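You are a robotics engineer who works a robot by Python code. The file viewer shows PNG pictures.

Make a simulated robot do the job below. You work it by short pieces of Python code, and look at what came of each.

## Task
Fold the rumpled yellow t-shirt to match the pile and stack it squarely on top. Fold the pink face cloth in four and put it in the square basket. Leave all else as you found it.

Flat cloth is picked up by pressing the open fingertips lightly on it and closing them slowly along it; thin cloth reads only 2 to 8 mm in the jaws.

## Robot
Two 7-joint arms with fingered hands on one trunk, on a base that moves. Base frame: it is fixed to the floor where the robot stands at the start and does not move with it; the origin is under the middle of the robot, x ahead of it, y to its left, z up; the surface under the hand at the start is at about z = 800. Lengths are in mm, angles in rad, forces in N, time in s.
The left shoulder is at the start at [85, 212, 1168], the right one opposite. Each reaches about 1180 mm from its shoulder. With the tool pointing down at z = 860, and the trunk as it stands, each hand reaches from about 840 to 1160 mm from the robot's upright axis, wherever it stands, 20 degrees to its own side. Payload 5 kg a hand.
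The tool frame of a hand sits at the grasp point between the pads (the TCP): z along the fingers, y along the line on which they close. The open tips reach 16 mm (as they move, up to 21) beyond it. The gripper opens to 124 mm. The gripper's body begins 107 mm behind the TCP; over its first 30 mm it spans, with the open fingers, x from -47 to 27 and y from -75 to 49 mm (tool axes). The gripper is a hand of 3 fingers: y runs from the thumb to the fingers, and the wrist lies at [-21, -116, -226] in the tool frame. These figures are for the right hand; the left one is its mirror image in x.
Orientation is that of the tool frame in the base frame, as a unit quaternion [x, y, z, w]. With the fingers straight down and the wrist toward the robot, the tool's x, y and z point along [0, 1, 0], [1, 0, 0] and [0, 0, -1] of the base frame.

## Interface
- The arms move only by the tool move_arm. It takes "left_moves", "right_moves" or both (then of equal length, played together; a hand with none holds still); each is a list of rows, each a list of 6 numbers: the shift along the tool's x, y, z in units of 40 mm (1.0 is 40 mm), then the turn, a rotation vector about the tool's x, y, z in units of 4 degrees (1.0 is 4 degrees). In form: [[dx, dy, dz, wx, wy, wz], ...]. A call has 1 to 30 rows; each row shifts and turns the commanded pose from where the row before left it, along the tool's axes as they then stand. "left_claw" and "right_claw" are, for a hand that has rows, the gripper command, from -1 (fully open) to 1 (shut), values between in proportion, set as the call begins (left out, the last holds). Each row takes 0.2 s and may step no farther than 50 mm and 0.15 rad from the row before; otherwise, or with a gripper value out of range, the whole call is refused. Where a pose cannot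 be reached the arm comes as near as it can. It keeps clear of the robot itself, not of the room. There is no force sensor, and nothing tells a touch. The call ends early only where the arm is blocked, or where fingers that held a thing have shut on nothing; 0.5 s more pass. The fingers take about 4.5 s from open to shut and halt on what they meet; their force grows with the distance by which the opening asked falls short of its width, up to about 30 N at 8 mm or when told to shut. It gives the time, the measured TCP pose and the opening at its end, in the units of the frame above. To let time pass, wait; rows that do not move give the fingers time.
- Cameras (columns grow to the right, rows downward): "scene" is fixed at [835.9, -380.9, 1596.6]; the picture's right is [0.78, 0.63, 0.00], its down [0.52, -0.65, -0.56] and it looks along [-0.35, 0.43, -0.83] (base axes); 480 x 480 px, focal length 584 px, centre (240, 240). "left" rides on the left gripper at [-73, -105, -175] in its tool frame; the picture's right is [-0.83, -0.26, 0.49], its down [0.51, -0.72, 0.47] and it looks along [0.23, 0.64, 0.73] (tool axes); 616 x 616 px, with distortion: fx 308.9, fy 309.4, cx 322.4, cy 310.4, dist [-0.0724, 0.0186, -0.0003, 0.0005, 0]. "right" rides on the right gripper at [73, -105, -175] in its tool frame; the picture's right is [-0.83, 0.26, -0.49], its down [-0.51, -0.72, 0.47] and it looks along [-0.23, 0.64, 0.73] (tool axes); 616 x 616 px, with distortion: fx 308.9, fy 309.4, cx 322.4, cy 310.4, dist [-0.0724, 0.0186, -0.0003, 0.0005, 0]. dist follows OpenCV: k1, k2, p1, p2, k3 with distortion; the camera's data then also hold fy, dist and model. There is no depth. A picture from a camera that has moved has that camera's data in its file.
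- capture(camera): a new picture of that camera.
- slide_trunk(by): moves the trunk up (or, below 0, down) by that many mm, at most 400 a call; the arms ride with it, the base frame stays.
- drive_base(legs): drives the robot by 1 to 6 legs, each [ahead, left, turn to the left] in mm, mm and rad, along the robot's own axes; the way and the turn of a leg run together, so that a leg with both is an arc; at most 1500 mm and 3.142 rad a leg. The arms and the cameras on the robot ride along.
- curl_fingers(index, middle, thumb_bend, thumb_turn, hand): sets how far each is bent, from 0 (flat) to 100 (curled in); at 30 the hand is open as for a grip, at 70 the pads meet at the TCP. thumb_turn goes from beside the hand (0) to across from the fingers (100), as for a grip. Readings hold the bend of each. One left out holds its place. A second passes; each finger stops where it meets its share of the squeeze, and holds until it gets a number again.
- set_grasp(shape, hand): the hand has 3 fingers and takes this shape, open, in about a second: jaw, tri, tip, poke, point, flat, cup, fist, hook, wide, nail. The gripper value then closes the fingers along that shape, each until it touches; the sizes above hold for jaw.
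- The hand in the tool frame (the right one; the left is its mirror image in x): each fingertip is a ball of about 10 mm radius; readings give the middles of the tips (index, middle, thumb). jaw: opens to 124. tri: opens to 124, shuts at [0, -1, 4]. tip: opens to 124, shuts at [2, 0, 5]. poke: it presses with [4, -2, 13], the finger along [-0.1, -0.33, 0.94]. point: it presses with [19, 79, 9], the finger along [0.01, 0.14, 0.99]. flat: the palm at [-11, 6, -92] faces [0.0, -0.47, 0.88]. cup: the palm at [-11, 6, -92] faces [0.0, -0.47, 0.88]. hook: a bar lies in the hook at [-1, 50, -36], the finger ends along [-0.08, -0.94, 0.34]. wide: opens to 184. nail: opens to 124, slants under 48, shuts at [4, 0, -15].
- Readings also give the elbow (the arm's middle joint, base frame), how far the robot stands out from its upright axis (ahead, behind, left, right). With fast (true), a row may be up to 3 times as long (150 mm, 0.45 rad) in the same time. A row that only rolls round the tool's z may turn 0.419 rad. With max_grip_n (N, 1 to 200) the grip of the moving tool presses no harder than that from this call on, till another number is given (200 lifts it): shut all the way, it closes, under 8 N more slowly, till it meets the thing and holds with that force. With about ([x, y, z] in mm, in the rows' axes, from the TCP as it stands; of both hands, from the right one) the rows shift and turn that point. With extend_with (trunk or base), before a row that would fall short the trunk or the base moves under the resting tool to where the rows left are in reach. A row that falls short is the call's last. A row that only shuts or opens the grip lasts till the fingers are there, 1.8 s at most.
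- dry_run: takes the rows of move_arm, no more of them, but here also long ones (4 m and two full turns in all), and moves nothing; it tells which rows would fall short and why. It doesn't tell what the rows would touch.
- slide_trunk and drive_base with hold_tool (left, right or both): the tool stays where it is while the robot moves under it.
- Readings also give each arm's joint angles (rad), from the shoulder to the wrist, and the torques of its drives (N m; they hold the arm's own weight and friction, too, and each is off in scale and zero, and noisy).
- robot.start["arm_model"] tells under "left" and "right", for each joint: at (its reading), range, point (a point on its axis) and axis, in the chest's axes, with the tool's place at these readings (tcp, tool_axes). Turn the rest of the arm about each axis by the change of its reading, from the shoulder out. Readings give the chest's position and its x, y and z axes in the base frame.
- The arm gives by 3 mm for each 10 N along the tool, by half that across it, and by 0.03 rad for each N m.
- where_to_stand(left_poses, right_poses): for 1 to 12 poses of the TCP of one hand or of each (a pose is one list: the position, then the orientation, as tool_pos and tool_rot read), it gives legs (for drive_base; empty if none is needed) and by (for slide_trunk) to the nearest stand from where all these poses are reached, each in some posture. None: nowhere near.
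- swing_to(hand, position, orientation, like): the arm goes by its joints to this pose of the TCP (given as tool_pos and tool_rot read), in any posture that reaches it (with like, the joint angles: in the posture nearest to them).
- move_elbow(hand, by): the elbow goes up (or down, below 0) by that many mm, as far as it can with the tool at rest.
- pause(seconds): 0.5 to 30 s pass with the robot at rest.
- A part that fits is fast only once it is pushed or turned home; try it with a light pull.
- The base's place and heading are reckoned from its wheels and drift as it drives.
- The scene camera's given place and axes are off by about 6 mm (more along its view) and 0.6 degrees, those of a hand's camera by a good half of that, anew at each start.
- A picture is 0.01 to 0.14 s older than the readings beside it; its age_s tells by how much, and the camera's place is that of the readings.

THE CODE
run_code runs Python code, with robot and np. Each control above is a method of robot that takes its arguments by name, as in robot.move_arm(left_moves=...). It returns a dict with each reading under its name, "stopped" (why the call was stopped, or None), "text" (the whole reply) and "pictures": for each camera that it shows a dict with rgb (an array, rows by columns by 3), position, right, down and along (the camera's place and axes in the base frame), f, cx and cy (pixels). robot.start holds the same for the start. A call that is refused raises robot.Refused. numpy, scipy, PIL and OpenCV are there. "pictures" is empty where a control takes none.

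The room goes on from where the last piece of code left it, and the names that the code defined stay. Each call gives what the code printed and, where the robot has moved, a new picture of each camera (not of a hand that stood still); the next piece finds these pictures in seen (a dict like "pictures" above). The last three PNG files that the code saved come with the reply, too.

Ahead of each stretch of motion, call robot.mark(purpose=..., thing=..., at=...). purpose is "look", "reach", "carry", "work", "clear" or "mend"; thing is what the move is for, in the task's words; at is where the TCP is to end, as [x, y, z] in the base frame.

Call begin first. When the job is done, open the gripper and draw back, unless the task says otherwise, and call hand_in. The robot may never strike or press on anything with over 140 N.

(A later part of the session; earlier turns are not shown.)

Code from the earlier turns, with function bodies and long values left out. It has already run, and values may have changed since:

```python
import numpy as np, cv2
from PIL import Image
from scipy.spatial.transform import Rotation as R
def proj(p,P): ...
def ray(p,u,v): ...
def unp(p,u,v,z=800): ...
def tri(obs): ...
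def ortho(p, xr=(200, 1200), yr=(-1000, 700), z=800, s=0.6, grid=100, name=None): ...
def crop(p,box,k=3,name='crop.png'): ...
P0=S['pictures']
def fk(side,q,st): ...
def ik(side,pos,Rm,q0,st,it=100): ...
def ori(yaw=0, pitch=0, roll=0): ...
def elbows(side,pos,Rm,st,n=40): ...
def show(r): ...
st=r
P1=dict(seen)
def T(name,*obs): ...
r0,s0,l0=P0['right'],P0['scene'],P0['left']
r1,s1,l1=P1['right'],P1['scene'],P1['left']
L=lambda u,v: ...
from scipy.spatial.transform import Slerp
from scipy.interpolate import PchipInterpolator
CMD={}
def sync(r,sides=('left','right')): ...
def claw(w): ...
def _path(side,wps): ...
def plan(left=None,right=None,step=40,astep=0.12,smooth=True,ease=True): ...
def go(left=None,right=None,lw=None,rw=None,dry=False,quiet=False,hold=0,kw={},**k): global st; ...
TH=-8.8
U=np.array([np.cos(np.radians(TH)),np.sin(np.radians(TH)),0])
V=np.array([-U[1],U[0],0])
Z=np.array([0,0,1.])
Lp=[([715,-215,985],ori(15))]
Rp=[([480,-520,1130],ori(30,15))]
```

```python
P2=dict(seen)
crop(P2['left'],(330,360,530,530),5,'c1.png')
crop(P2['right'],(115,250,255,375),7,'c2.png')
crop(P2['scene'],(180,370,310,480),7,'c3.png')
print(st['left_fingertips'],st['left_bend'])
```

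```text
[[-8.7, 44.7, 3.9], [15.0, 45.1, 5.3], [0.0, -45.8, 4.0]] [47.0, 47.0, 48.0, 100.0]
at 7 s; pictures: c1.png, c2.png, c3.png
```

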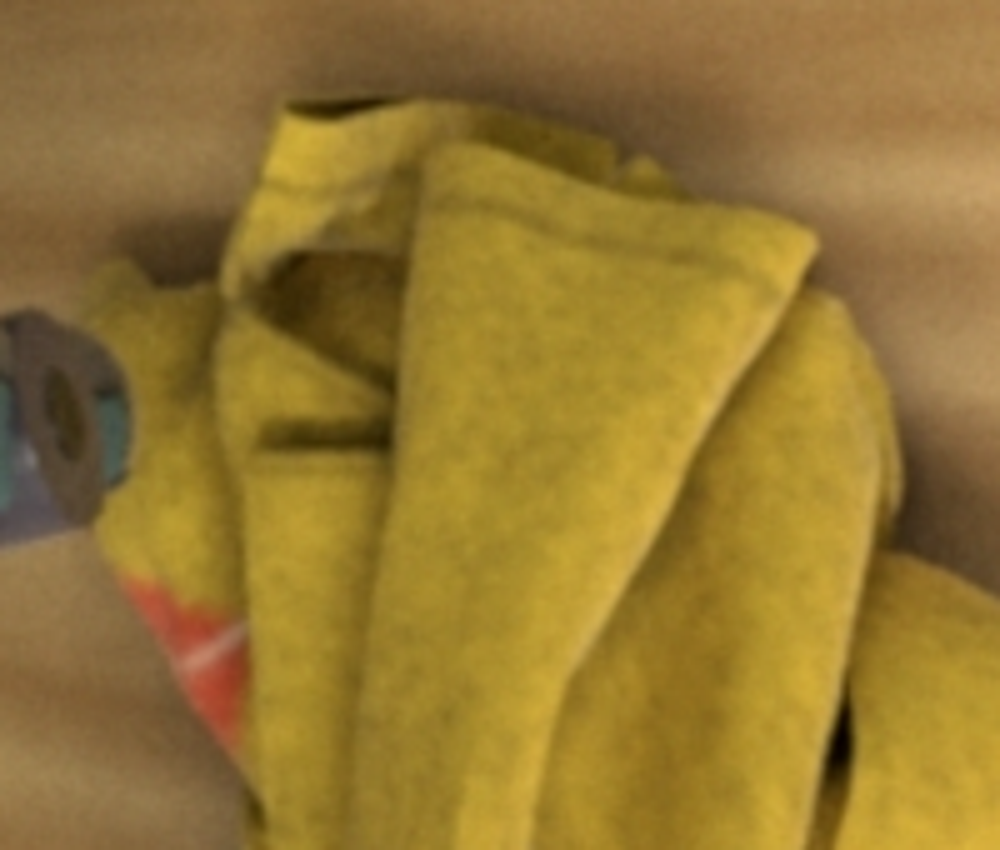

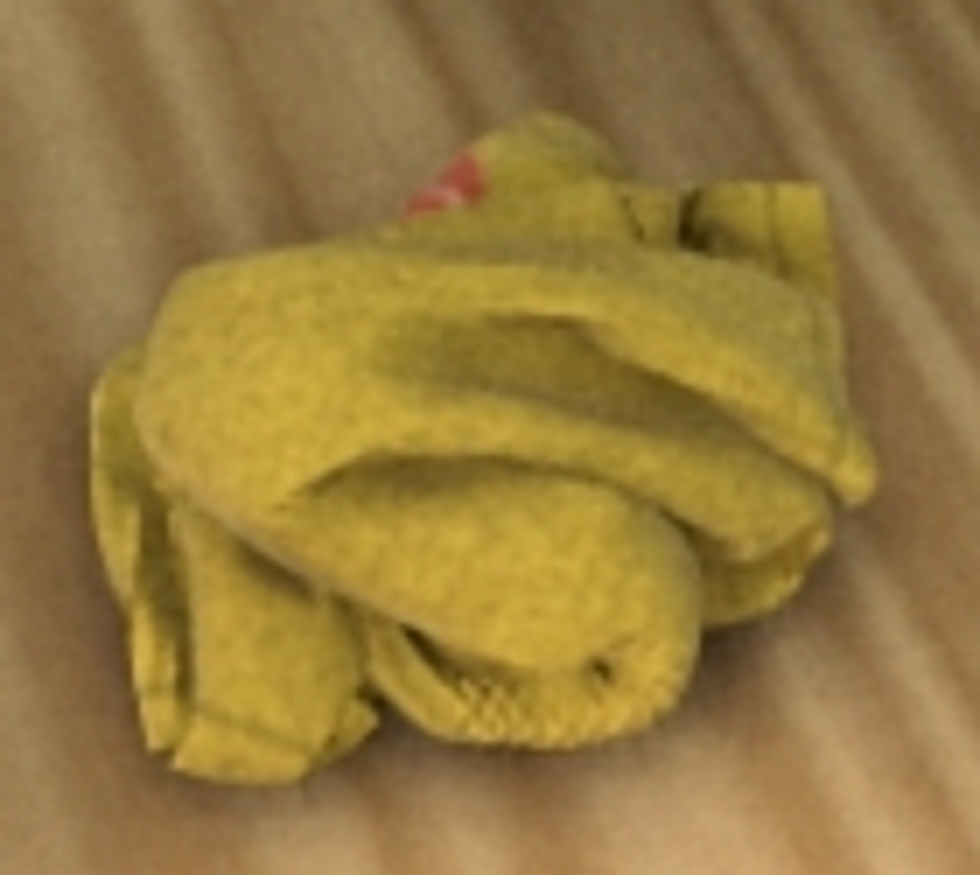

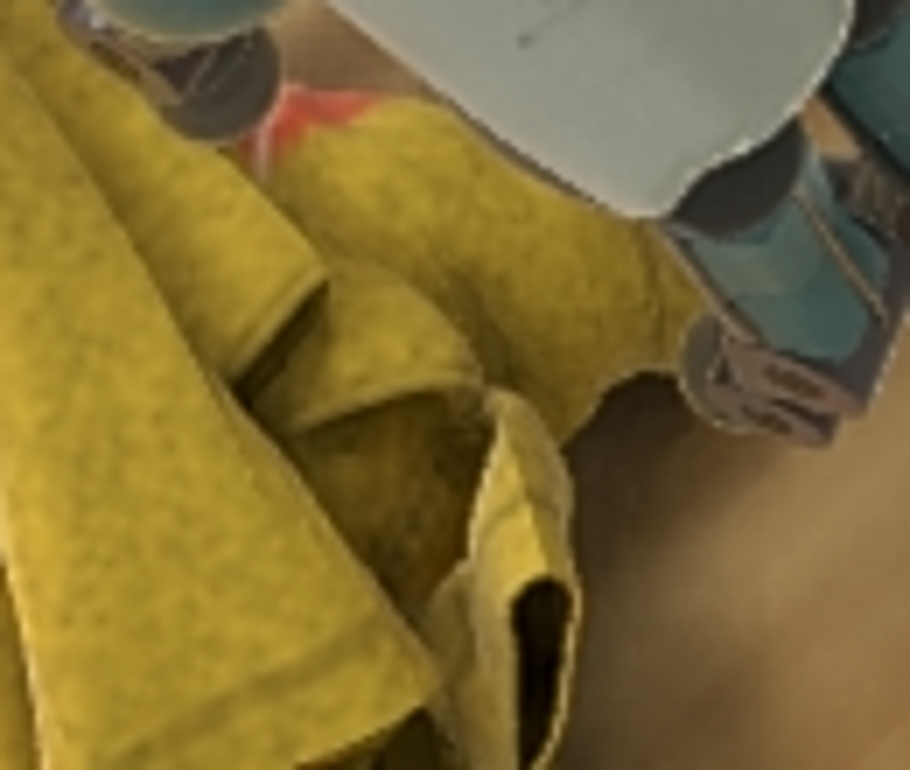

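```python
r2,s2,l2=P2['right'],P2['scene'],P2['left']
Lc=lambda u,v:(l2,330+u/5-.4,360+v/5-.4); Rc=lambda u,v:(r2,115+u/7-.4,250+v/7-.4); Sc=lambda u,v:(s2,180+u/7-.4,370+v/7-.4)
T('A',Lc(285,105),Rc(822,185),Sc(550,578))
T('A LR',Lc(285,105),Rc(822,185))
T('A LL',Lc(285,105),L(133,131))
T('A stitch',Lc(262,185),Rc(773,183),Sc(527,503))
T('A2',Lc(225,280),Rc(695,187),Sc(495,392))
T('A slot end',Lc(400,100),Sc(530,765))
T('B',Lc(440,148),Sc(437,685))
T('C',Lc(818,238),Rc(868,495))
```

```text
A [ 742. -232.  881.] [2.7, 3.1, 1.5]
A LR [ 739. -235.  884.] [2.5, 2.5]
A LL [ 745. -227.  865.] [0.3, 0.3]
A stitch [ 730. -224.  877.] [4.0, 4.1, 2.1]
A2 [ 714. -212.  869.] [2.7, 5.0, 2.9]
A slot end [ 753. -246.  833.] [2.3, 2.3]
B [ 734. -252.  851.] [1.1, 1.1]
C [ 705. -318.  855.] [3.2, 3.2]
at 7 s; pictures: none, as the robot has not moved
```

```python
g=np.array([733,-220,864.])
Lp=[(g+[0,0,60],ori(50)),(g,ori(50))]
go(Lp,dry=True)
robot.mark(purpose='reach',thing='yellow t-shirt',at=g.tolist())
go(Lp,lw=34,step=25)
crop(st['pictures']['left'],(240,270,480,510),4,'c1.png')
crop(robot.capture(camera='right')['pictures']['right'],(140,200,290,350),6,'c2.png')
```

```text
8 rows: every row is in reach
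left fingertips at the last pose, as now bent (base frame): [[768.0, -191.0, 859.0], [751.0, -176.0, 859.0], [704.0, -255.0, 860.0]]
left err [ 0.4 -0.5  0.2] [0.1 0.1 0. ]
left pos [733.4, -220.5, 864.2] z [-0.  0. -1.] y [0.64 0.77 0.  ] w 32.7 elb [425.9, 89.0, 1052.9] q [ 1.32  0.4  -1.13  1.54  0.38 -1.93  1.84]
right pos [480.4, -520.3, 1130.1] z [ 0.23  0.13 -0.97] y [0.84 0.48 0.26] w 123.8 elb [10.9, -874.0, 1471.0] q [-0.08  1.98  0.31  2.34  1.23 -0.35  0.61]
stopped None clock 9.5 chest [-23.1, -215.4, 1310.4] base [-58.8, -210.0, -0.151]
Traceback (most recent call last):
  File "code12", line 7, in <module>
    crop(st['pictures']['left'],(240,270,480,510),4,'c1.png')
         ~~~~~~~~~~~~~~^^^^^^^^
KeyError: 'left'
at 10 s; pictures: scene, left
```

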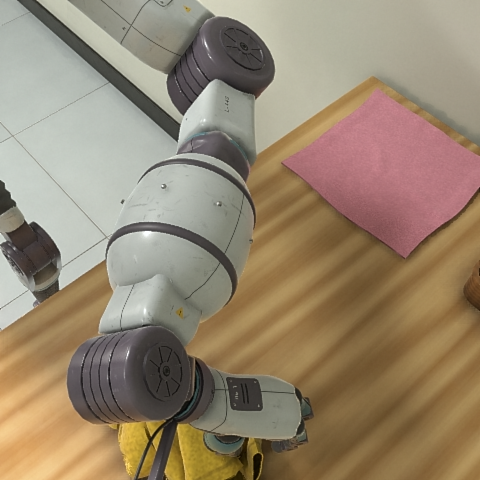

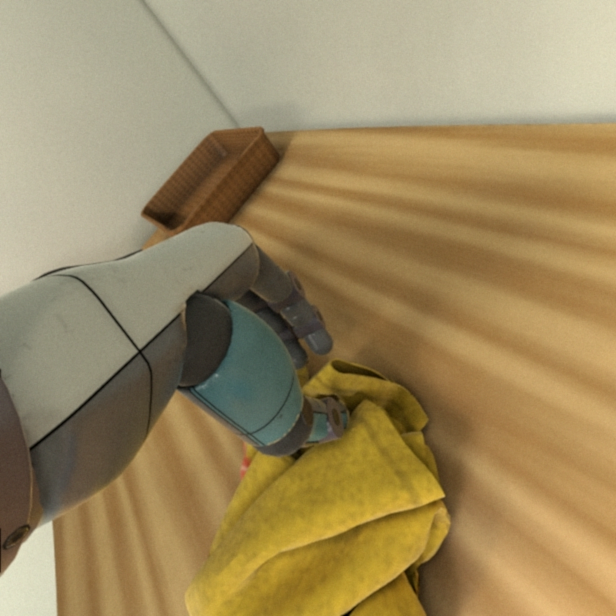

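```python
def cap(c): return robot.capture(camera=c)['pictures'][c]
P3=dict(seen)
crop(P3['left'],(260,290,460,490),5,'c1.png')
P3['right']=cap('right')
crop(P3['right'],(170,220,290,340),8,'c2.png')
crop(P3['scene'],(190,380,320,480),7,'c3.png')
T('A',(P3['left'],332,360),Lc(285,105))
print(proj(P3['left'],st['left_tool_pos']))
```

```text
A [ 745. -227.  866.] [0.3, 0.3]
[318.38 373.17]
at 10 s; pictures: c1.png, c2.png, c3.png
```

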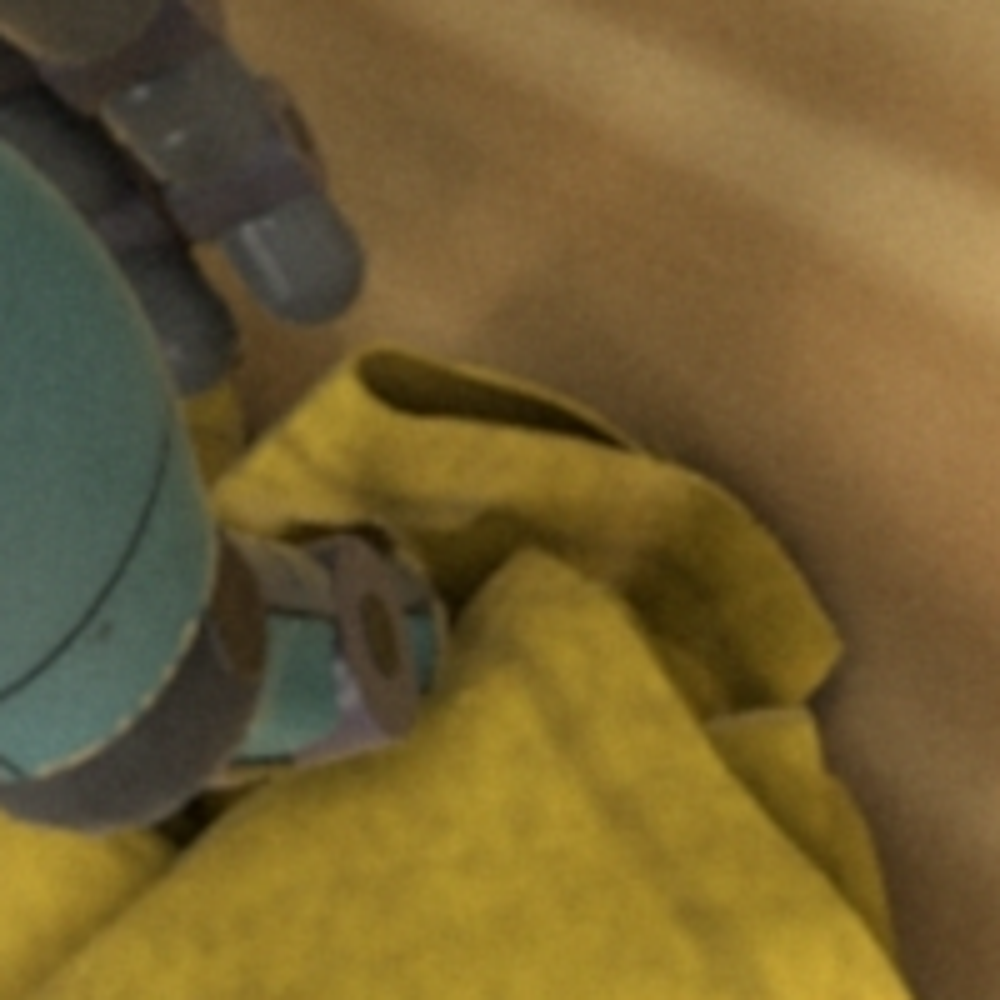

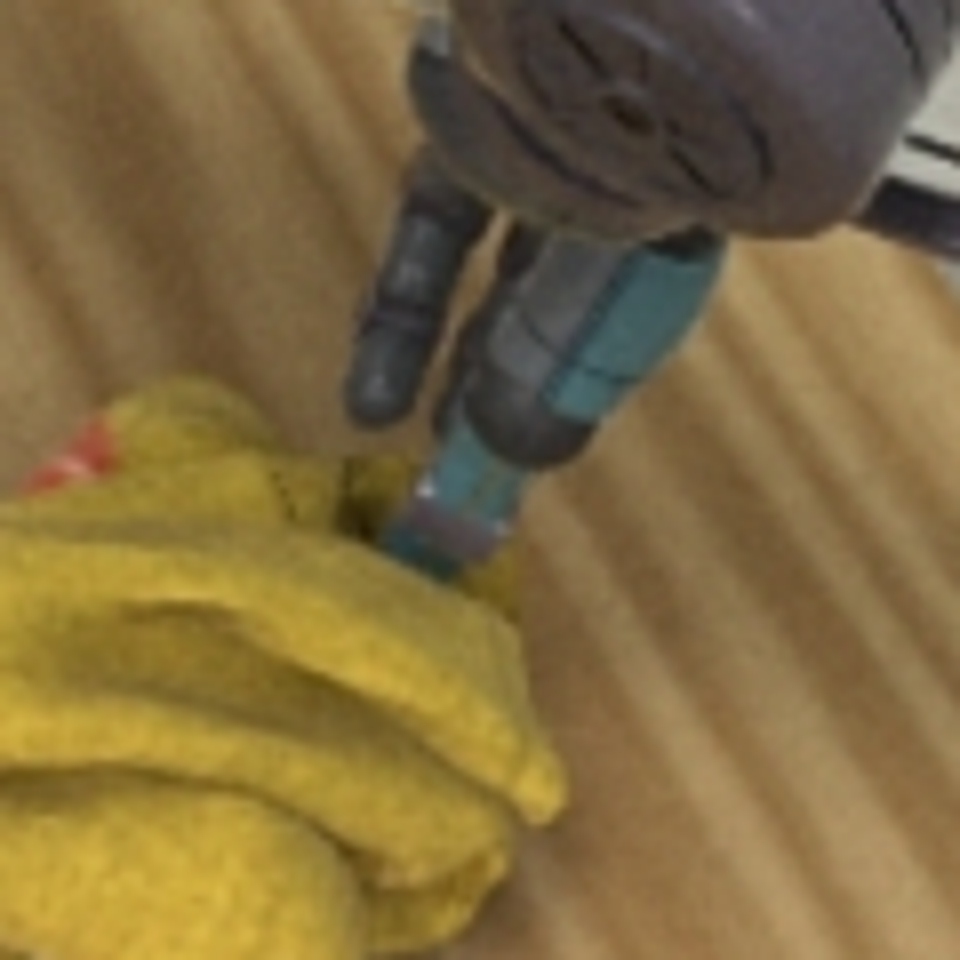

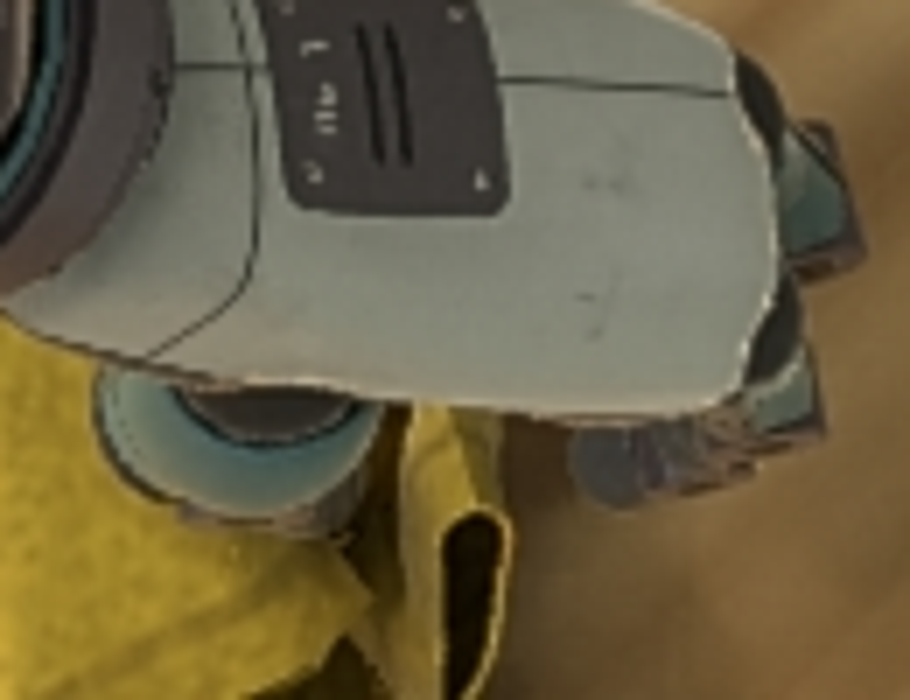

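```python
def shut(sides,n=2,kw={}):
    global st
    a=dict(kw)
    for s in sides: a[s+'_moves']=[[0.]*6]*n; a[s+'_claw']=1.0
    st=robot.move_arm(**a)
    print('stopped',st['stopped'],[(s,st[s+'_gripper_width'],st[s+'_fingertips']) for s in sides],st['clock'])
    return st
robot.mark(purpose='reach',thing='yellow t-shirt',at=[734,-220,851])
go([[734,-220,851]],step=10,quiet=True)
shut(['left'])
crop(cap('left'),(260,290,460,490),4,'c1.png')
```

```text
stopped None [('left', 0.0, [[-9.1, 3.8, 4.8], [15.4, 3.4, 4.5], [1.7, -11.1, 4.9]])] 12.6
at 13 s; pictures: scene, left, c1.png
```

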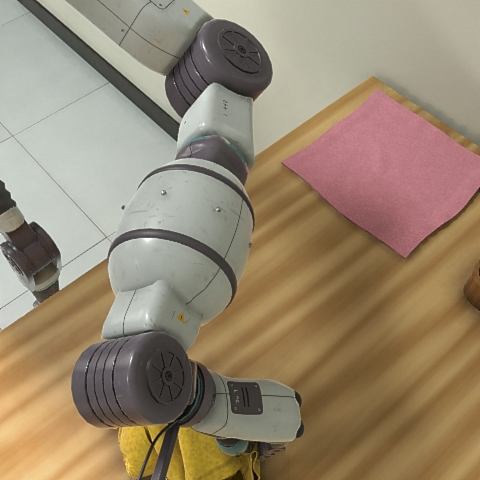

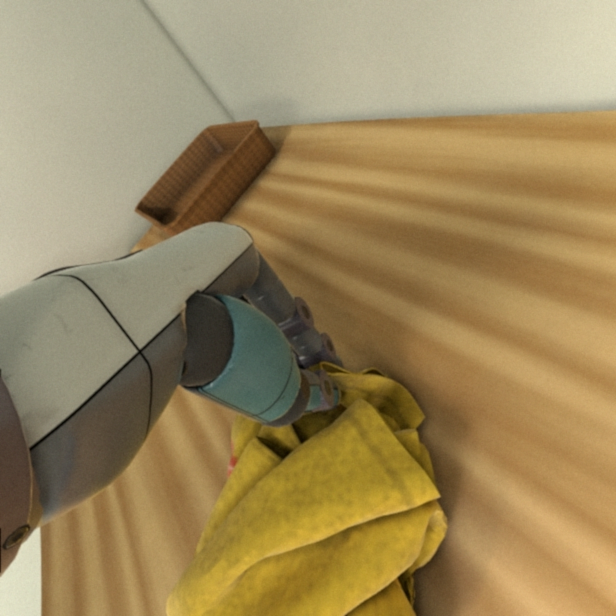

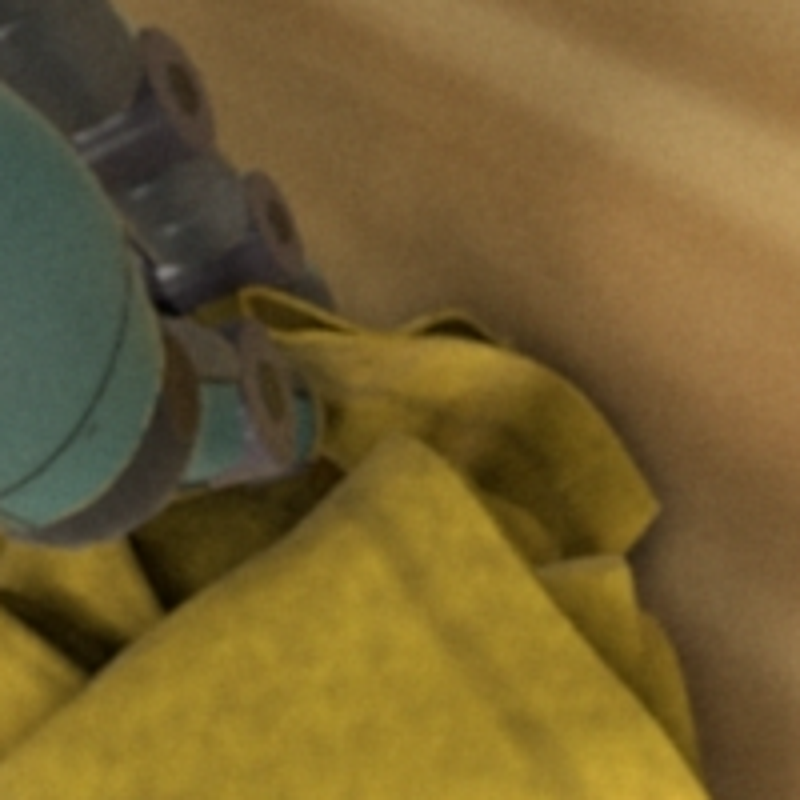

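```python
Lp=[([734,-215,950],ori(45)),([700,-110,1200],ori(10,15)),([680,-30,1450],ori(-20,35))]
Rp=[([482,-515,1130],ori(32,17)),([490,-490,1130],ori(38,23)),([500,-460,1130],ori(45,30))]
go(Lp,Rp,dry=True)
robot.mark(purpose='work',thing='yellow t-shirt',at=[680,-30,1450])
go(Lp,Rp,step=35)
```

```text
17 rows: every row is in reach
left fingertips at the last pose, as now bent (base frame): [[683.0, -40.0, 1448.0], [690.0, -17.0, 1448.0], [675.0, -27.0, 1439.0]]
right fingertips at the last pose, as now bent (base frame): [[539.0, -409.0, 1162.0], [558.0, -426.0, 1162.0], [457.0, -504.0, 1092.0]]
left err [0.1 0.5 0.3] [-0.1  0.2  0.1]
right err [ 0.8 -0.4  0.9] [0.1 0.2 0. ]
left pos [680.1, -29.5, 1450.3] z [ 0.54 -0.2  -0.82] y [ 0.77 -0.28  0.57] w 0.0 elb [321.1, 370.2, 1286.0] q [ 1.73  1.12 -0.66  2.09  1.05 -1.27  0.67]
right pos [500.8, -460.4, 1130.9] z [ 0.35  0.35 -0.87] y [0.61 0.61 0.5 ] w 123.8 elb [52.1, -871.0, 1463.1] q [-0.27  2.02  0.37  2.28  1.18  0.07  0.47]
stopped None clock 17.1 chest [-23.4, -215.1, 1311.3] base [-58.8, -210.0, -0.151]
at 17 s; pictures: scene, right, left
```

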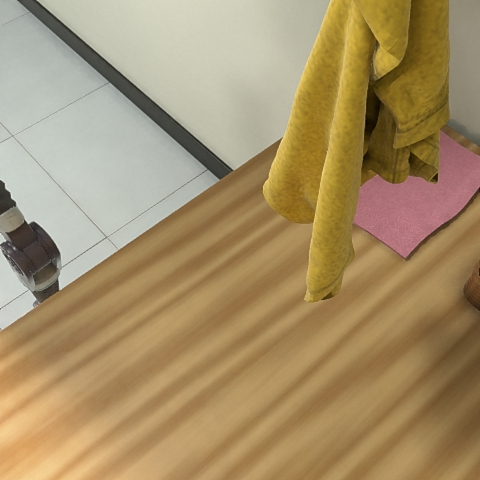

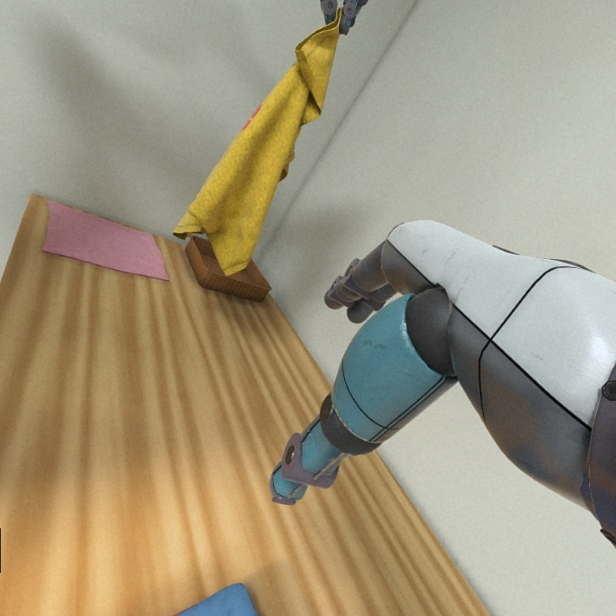

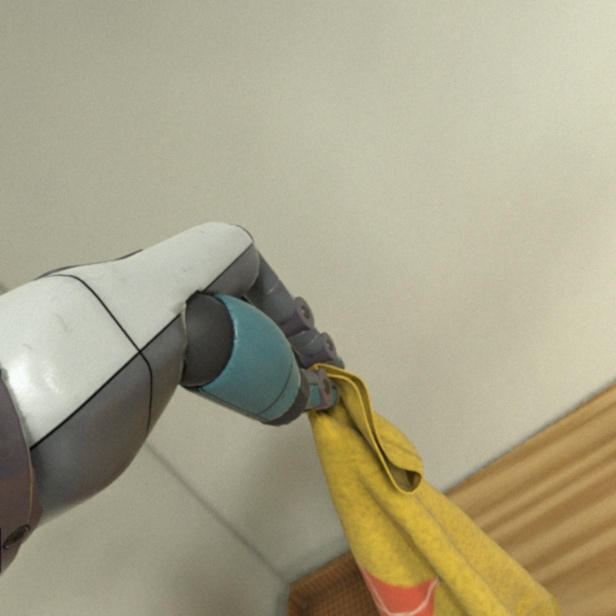

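```python
P4=dict(seen)
crop(P4['right'],(150,0,380,290),4,'c1.png')
crop(P4['scene'],(240,0,480,320),3,'c2.png')
crop(P4['left'],(280,340,580,616),3,'c3.png')
```

```text
at 17 s; pictures: c1.png, c2.png, c3.png
```

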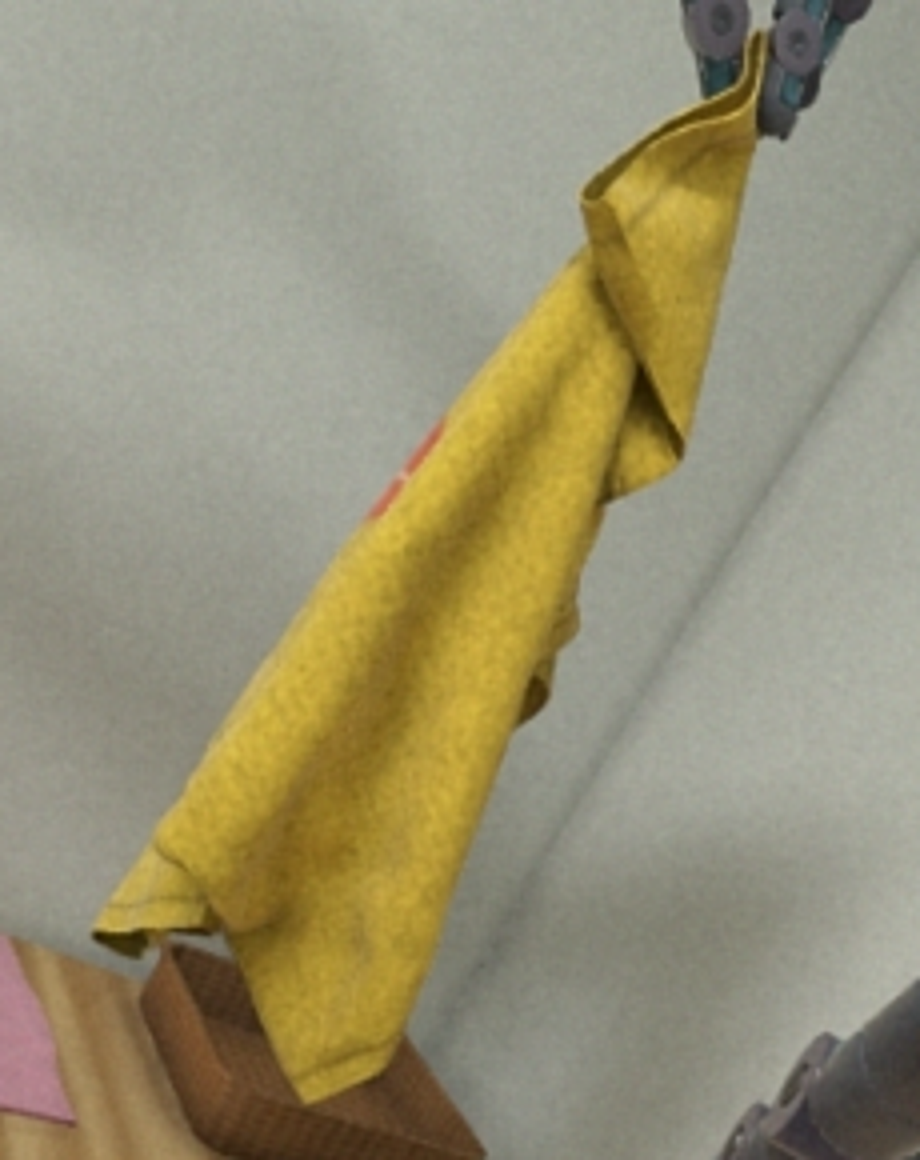

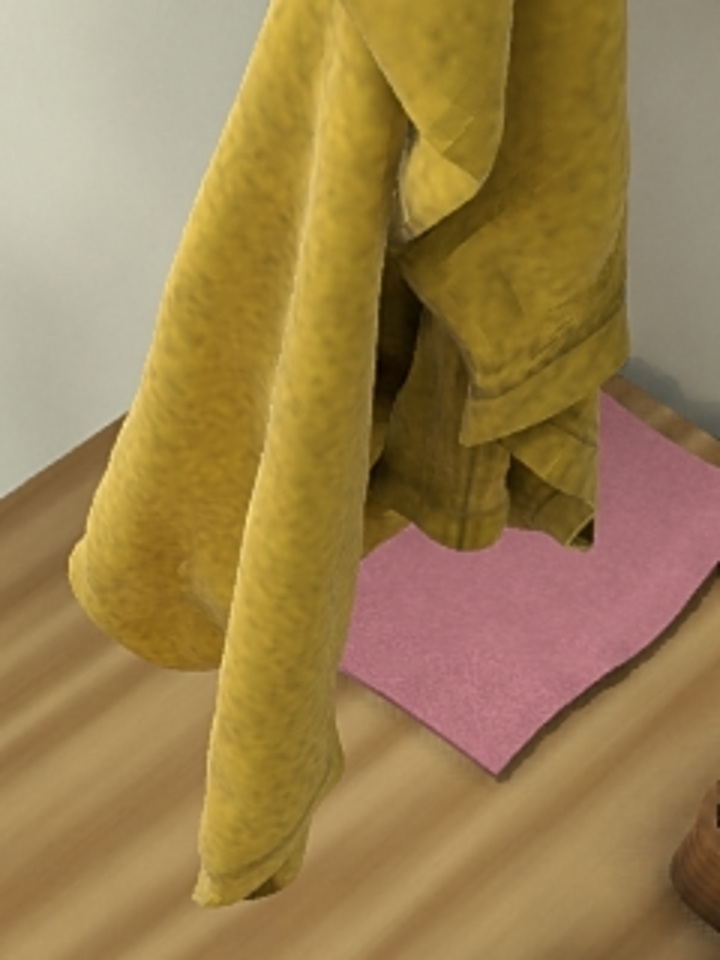

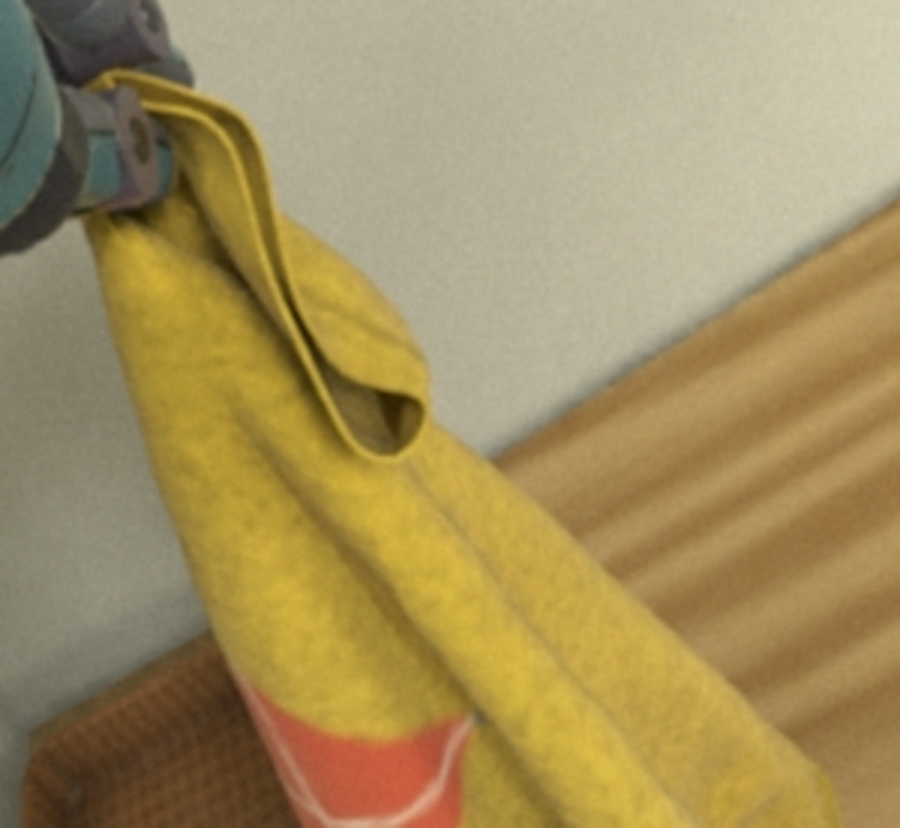

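```python
r4,s4,l4=P4['right'],P4['scene'],P4['left']
Rc=lambda u,v:(r4,150+u/4-.4,v/4-.4); Sc=lambda u,v:(s4,240+u/3-.3,v/3-.3); Lc=lambda u,v:(l4,280+u/3-.3,340+v/3-.3)
G=np.array(st['left_tool_pos'])
for n,o in [('H1',(Rc(305,1102),Sc(197,900))),('H1b',(Rc(385,1075),Sc(300,880))),('H1c',(Rc(400,1045),Sc(343,770))),('bulge',(Rc(158,845),Sc(72,565))),('bulge2',(Rc(245,935),Sc(190,570))),('H2',(Rc(95,935),Sc(72,565))),('shoulder',(Rc(682,455),Sc(480,190))),('sleeve top',(Rc(585,198),Lc(400,455))),('x',(Rc(577,630),Sc(465,442))),('y',(Rc(545,700),Sc(590,545))),('grip',(Rc(760,33),Lc(110,72)))]:
    X=T(n,*o);print('    dist',np.linalg.norm(X-G).round(0))
def epi(pa,u,v,pb,zs,name,box=None,k=3):
    im=pb['rgb'].copy()
    if box is None: box=(0,0,im.shape[1],im.shape[0])
    im=cv2.resize(im[box[1]:box[3],box[0]:box[2]],None,fx=k,fy=k,interpolation=cv2.INTER_CUBIC)
    for z in zs:
        X=unp(pa,u,v,z);q=proj(pb,X)
        if np.isnan(q).any(): continue
        q=((q-box[:2]+.5)*k).astype(int);cv2.circle(im,tuple(q.tolist()),3,(0,0,255),-1);cv2.putText(im,str(z),(int(q[0])+4,int(q[1])),0,.4,(0,0,255),1)
    Image.fromarray(im).save(name)
epi(r4,173.7,233.7,s4,range(850,1100,15),'c1.png',(150,0,480,330))
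```

```text
H1 [695. -85. 990.] [1.7, 1.7]
    dist 464.0
H1b [ 731.  -74. 1016.] [9.8, 9.8]
    dist 440.0
H1c [ 731.  -54. 1039.] [25.3, 25.3]
    dist 416.0
bulge [ 595.  -39. 1073.] [2.9, 2.9]
    dist 386.0
bulge2 [ 642.  -25. 1060.] [24.4, 24.4]
    dist 393.0
H2 [ 585.  -23. 1030.] [15.5, 15.5]
    dist 431.0
shoulder [ 718.  -58. 1327.] [1.7, 1.7]
    dist 132.0
sleeve top [ 633.  -36. 1371.] [1.8, 1.8]
    dist 93.0
x [ 728.  -46. 1241.] [0.5, 0.5]
    dist 215.0
y [ 762.  -17. 1203.] [3.9, 3.9]
    dist 261.0
grip [ 668.  -33. 1462.] [0.0, 0.0]
    dist 17.0
at 17 s; pictures: c1.png
```

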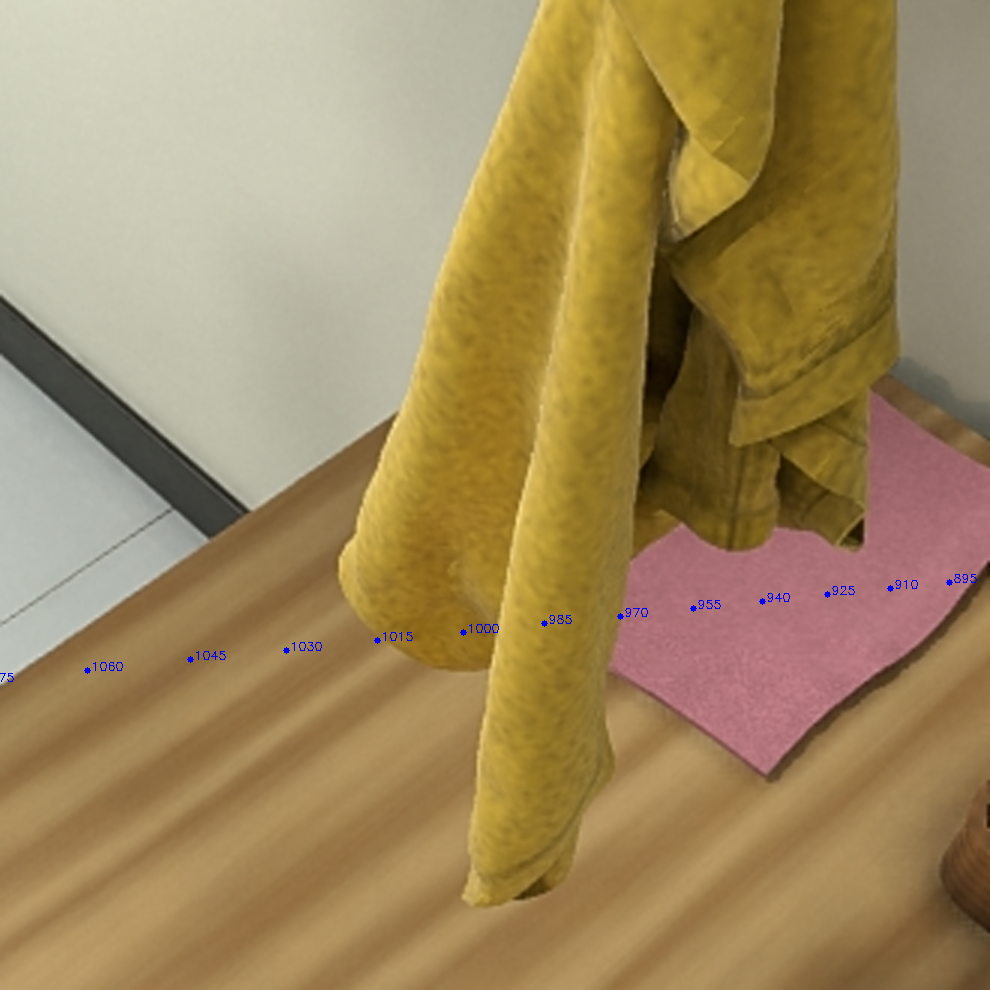

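```python
def uv(u,v,z): return U*u+V*v+Z*z
def touv(p): p=np.asarray(p,float); return np.array([p@U,p@V,p[2]])
Lp=[([600,-110,1450],ori(-105,35))]
Rp=[([650,-400,1060],ori(80,45))]
go(Lp,Rp,dry=True)
q,pts=ik('left',np.array(Lp[0][0],float),Lp[0][1],st['left_joint angles'],st);print(q,pts[3])
q,pts=ik('right',np.array(Rp[0][0],float),Rp[0][1],st['right_joint angles'],st);print(q,pts[3])
```

```text
14 rows: every row is in reach
left fingertips at the last pose, as now bent (base frame): [[589.0, -113.0, 1448.0], [613.0, -118.0, 1449.0], [604.0, -104.0, 1441.0]]
right fingertips at the last pose, as now bent (base frame): [[651.0, -347.0, 1108.0], [676.0, -350.0, 1108.0], [642.0, -449.0, 1008.0]]
[ 1.69  0.8  -0.54  1.54  2.34 -1.54 -0.67] [ 417.97  265.07 1249.88]
[-0.82  2.57  0.49  1.51  0.83  1.09  0.76] [ 310.53 -731.18 1432.53]
at 20 s; pictures: scene
```

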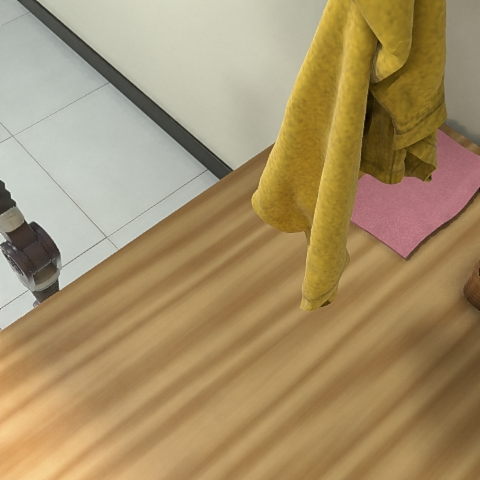

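```python
robot.mark(purpose='reach',thing='yellow t-shirt',at=[650,-400,1060])
go(Lp,Rp,astep=0.1,hold=4)
```

```text
left err [ 0.9  0.4 -0.4] [-0.1 -0.1  0.2]
right err [ 0.8 -0.5 -0.2] [-0.  -0.2 -0.1]
left pos [600.9, -109.6, 1449.6] z [-0.15 -0.56 -0.82] y [-0.21 -0.79  0.57] w 0.0 elb [422.9, 257.0, 1241.1] q [ 1.67  0.78 -0.49  1.54  2.31 -1.56 -0.65]
right pos [650.8, -400.5, 1059.8] z [ 0.13  0.7  -0.71] y [0.12 0.7  0.71] w 123.8 elb [292.0, -762.9, 1398.9] q [-0.88  2.47  0.66  1.51  0.66  1.    0.87]
stopped None clock 24.1 chest [-22.3, -215.2, 1309.9] base [-58.8, -209.9, -0.151]
at 24 s; pictures: scene, right, left
```

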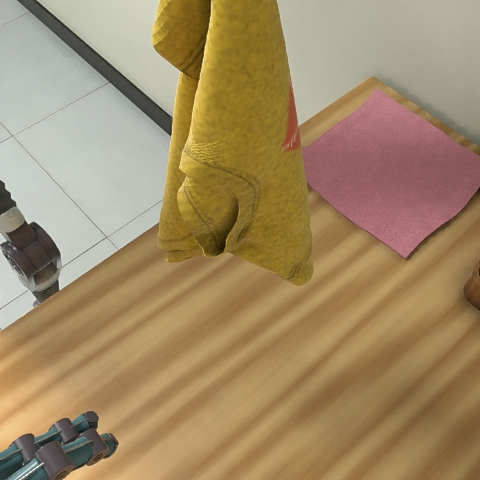

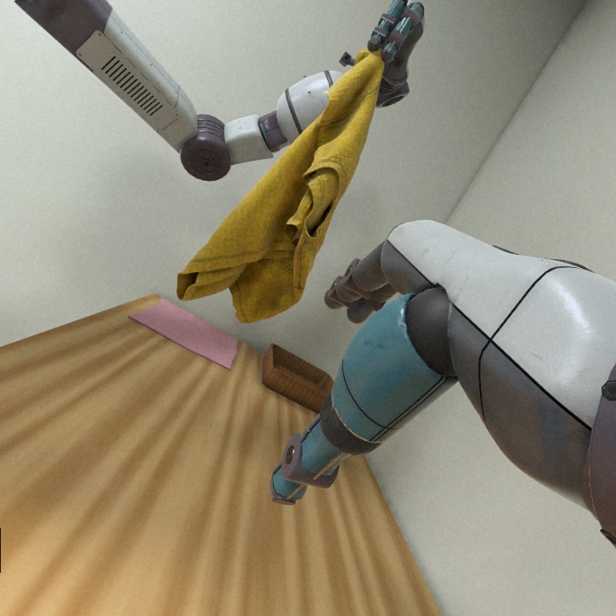

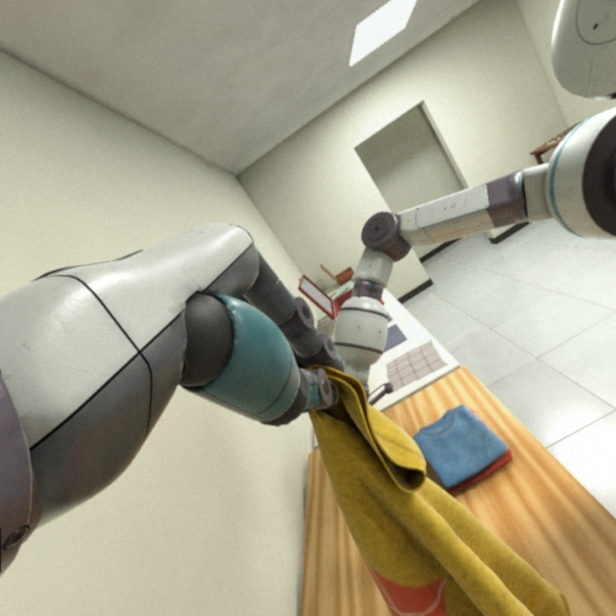

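```python
P5={c:cap(c) for c in ('scene','right','left')}
crop(P5['right'],(165,130,375,335),5,'c1.png')
crop(P5['scene'],(135,70,335,300),4,'c2.png')
print(np.abs(P5['scene']['rgb'].astype(int)-seen['scene']['rgb']).mean())
```

```text
2.0778443287037036
at 27 s; pictures: c1.png, c2.png
```

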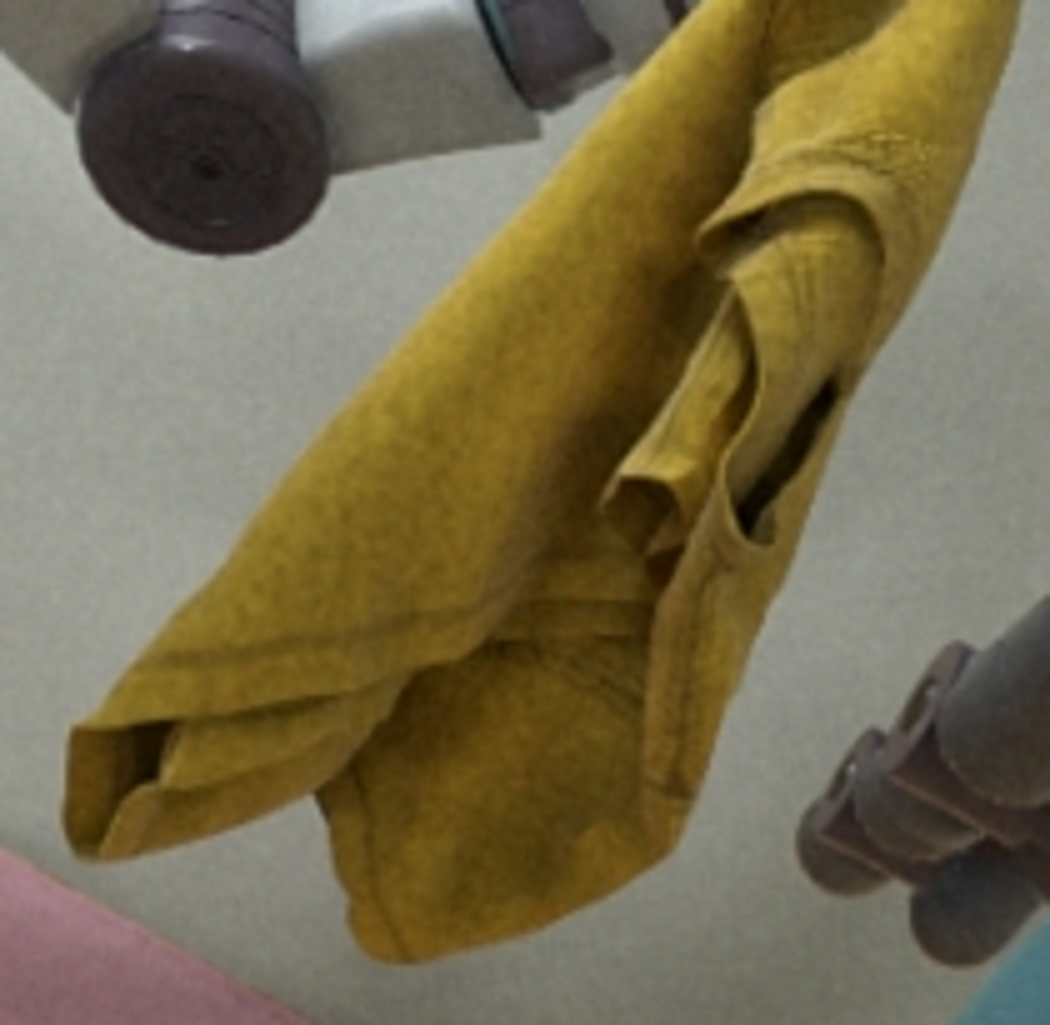

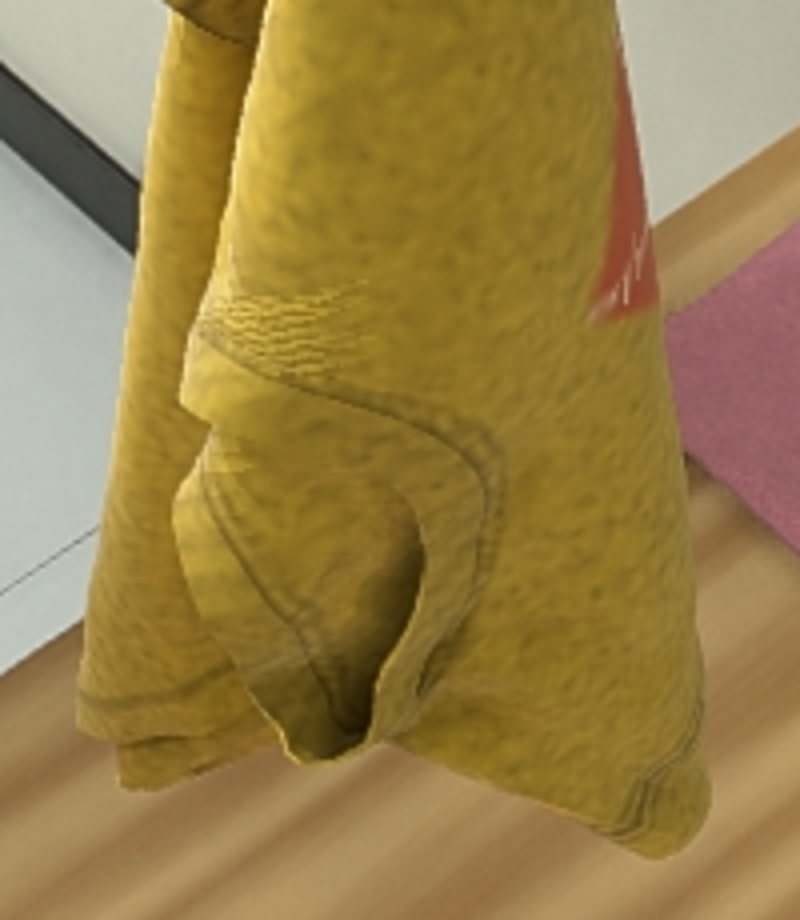

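```python
r5,s5=P5['right'],P5['scene']
Rc=lambda u,v:(r5,165+u/5-.4,130+v/5-.4); Sc=lambda u,v:(s5,135+u/4-.4,70+v/4-.4)
G=np.array(st['left_tool_pos'])
for n,o in [('shoulder',(Rc(672,845),Sc(665,857))),('sh seam',(Rc(690,800),Sc(600,828))),('collar low',(Rc(760,545),Sc(330,762))),('collar up',(Rc(700,240),Sc(185,400))),('hem',(Rc(80,858),Sc(125,790))),('hem2',(Rc(72,728),Sc(78,735)))]:
    X=T(n,*o);print('    dist',np.linalg.norm(X-G).round(0))
epi(r5,165+400/5,130+965/5,s5,range(900,1100,15),'c1.png',(100,70,400,330))
for z in range(920,1040,15): print(unp(r5,165+400/5,130+965/5,z).round())
```

```text
shoulder [ 700. -113. 1073.] [1.1, 1.1]
    dist 389.0
sh seam [ 690. -126. 1090.] [3.9, 3.9]
    dist 370.0
collar low [ 652. -184. 1159.] [1.7, 1.7]
    dist 304.0
collar up [ 598. -162. 1219.] [3.7, 3.7]
    dist 236.0
hem [ 545. -157.  996.] [4.8, 4.8]
    dist 459.0
hem2 [ 531. -161. 1024.] [0.7, 0.7]
    dist 434.0
[719. 209. 920.]
[705. 146. 935.]
[691.  84. 950.]
[677.  21. 965.]
[663. -42. 980.]
[ 649. -104.  995.]
[ 635. -167. 1010.]
[ 621. -229. 1025.]
at 27 s; pictures: c1.png
```

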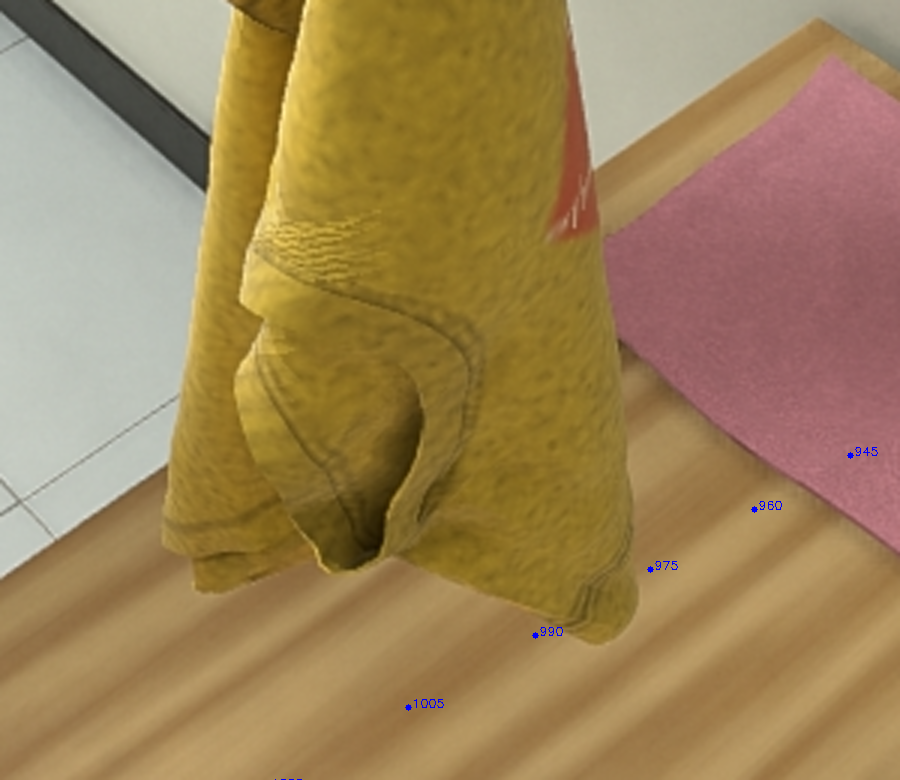

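```python
def nrm(v): v=np.array(v,float); return v/np.linalg.norm(v)
def frame(z,y):
    z=nrm(z);y=np.array(y,float);y=nrm(y-z*(y@z));return np.array([np.cross(y,z),y,z]).T
Rg=frame([0.15,0.97,0.15],[0.92,-0.22,0.32])
g=np.array([686.6,-111.5,1098])
pre=g-75*Rg[:,2]
go(right=[(pre,Rg),(g,Rg)],dry=True)
q,pts=ik('right',pre,Rg,st['right_joint angles'],st);print(q,pts[3])
robot.mark(purpose='reach',thing='yellow t-shirt',at=g.tolist())
go(right=[(pre,Rg)],rw=60)
P6={c:cap(c) for c in ('scene','right')}
crop(P6['right'],(180,200,480,560),3,'c1.png')
```

```text
16 rows: right hand would fall short: row 11, 12, 13, 14, 15, 16 (row 11: joint 1, 2 at its end (1 is at the shoulder); short by 17.0 mm and 0.087 rad; another posture of the arm reaches the last pose; with extend_with the robot looks for a place from which the rows are in reach)
right fingertips at the last pose, as now bent (base frame): [[750.0, -123.0, 1130.0], [760.0, -119.0, 1108.0], [620.0, -96.0, 1075.0]]
Traceback (most recent call last):
  File "code22", line 9, in <module>
    q,pts=ik('right',pre,Rg,st['right_joint angles'],st);print(q,pts[3])
                                                                 ~~~^^^
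TypeError: 'NoneType' object is not subscriptable
at 30 s; pictures: scene
```

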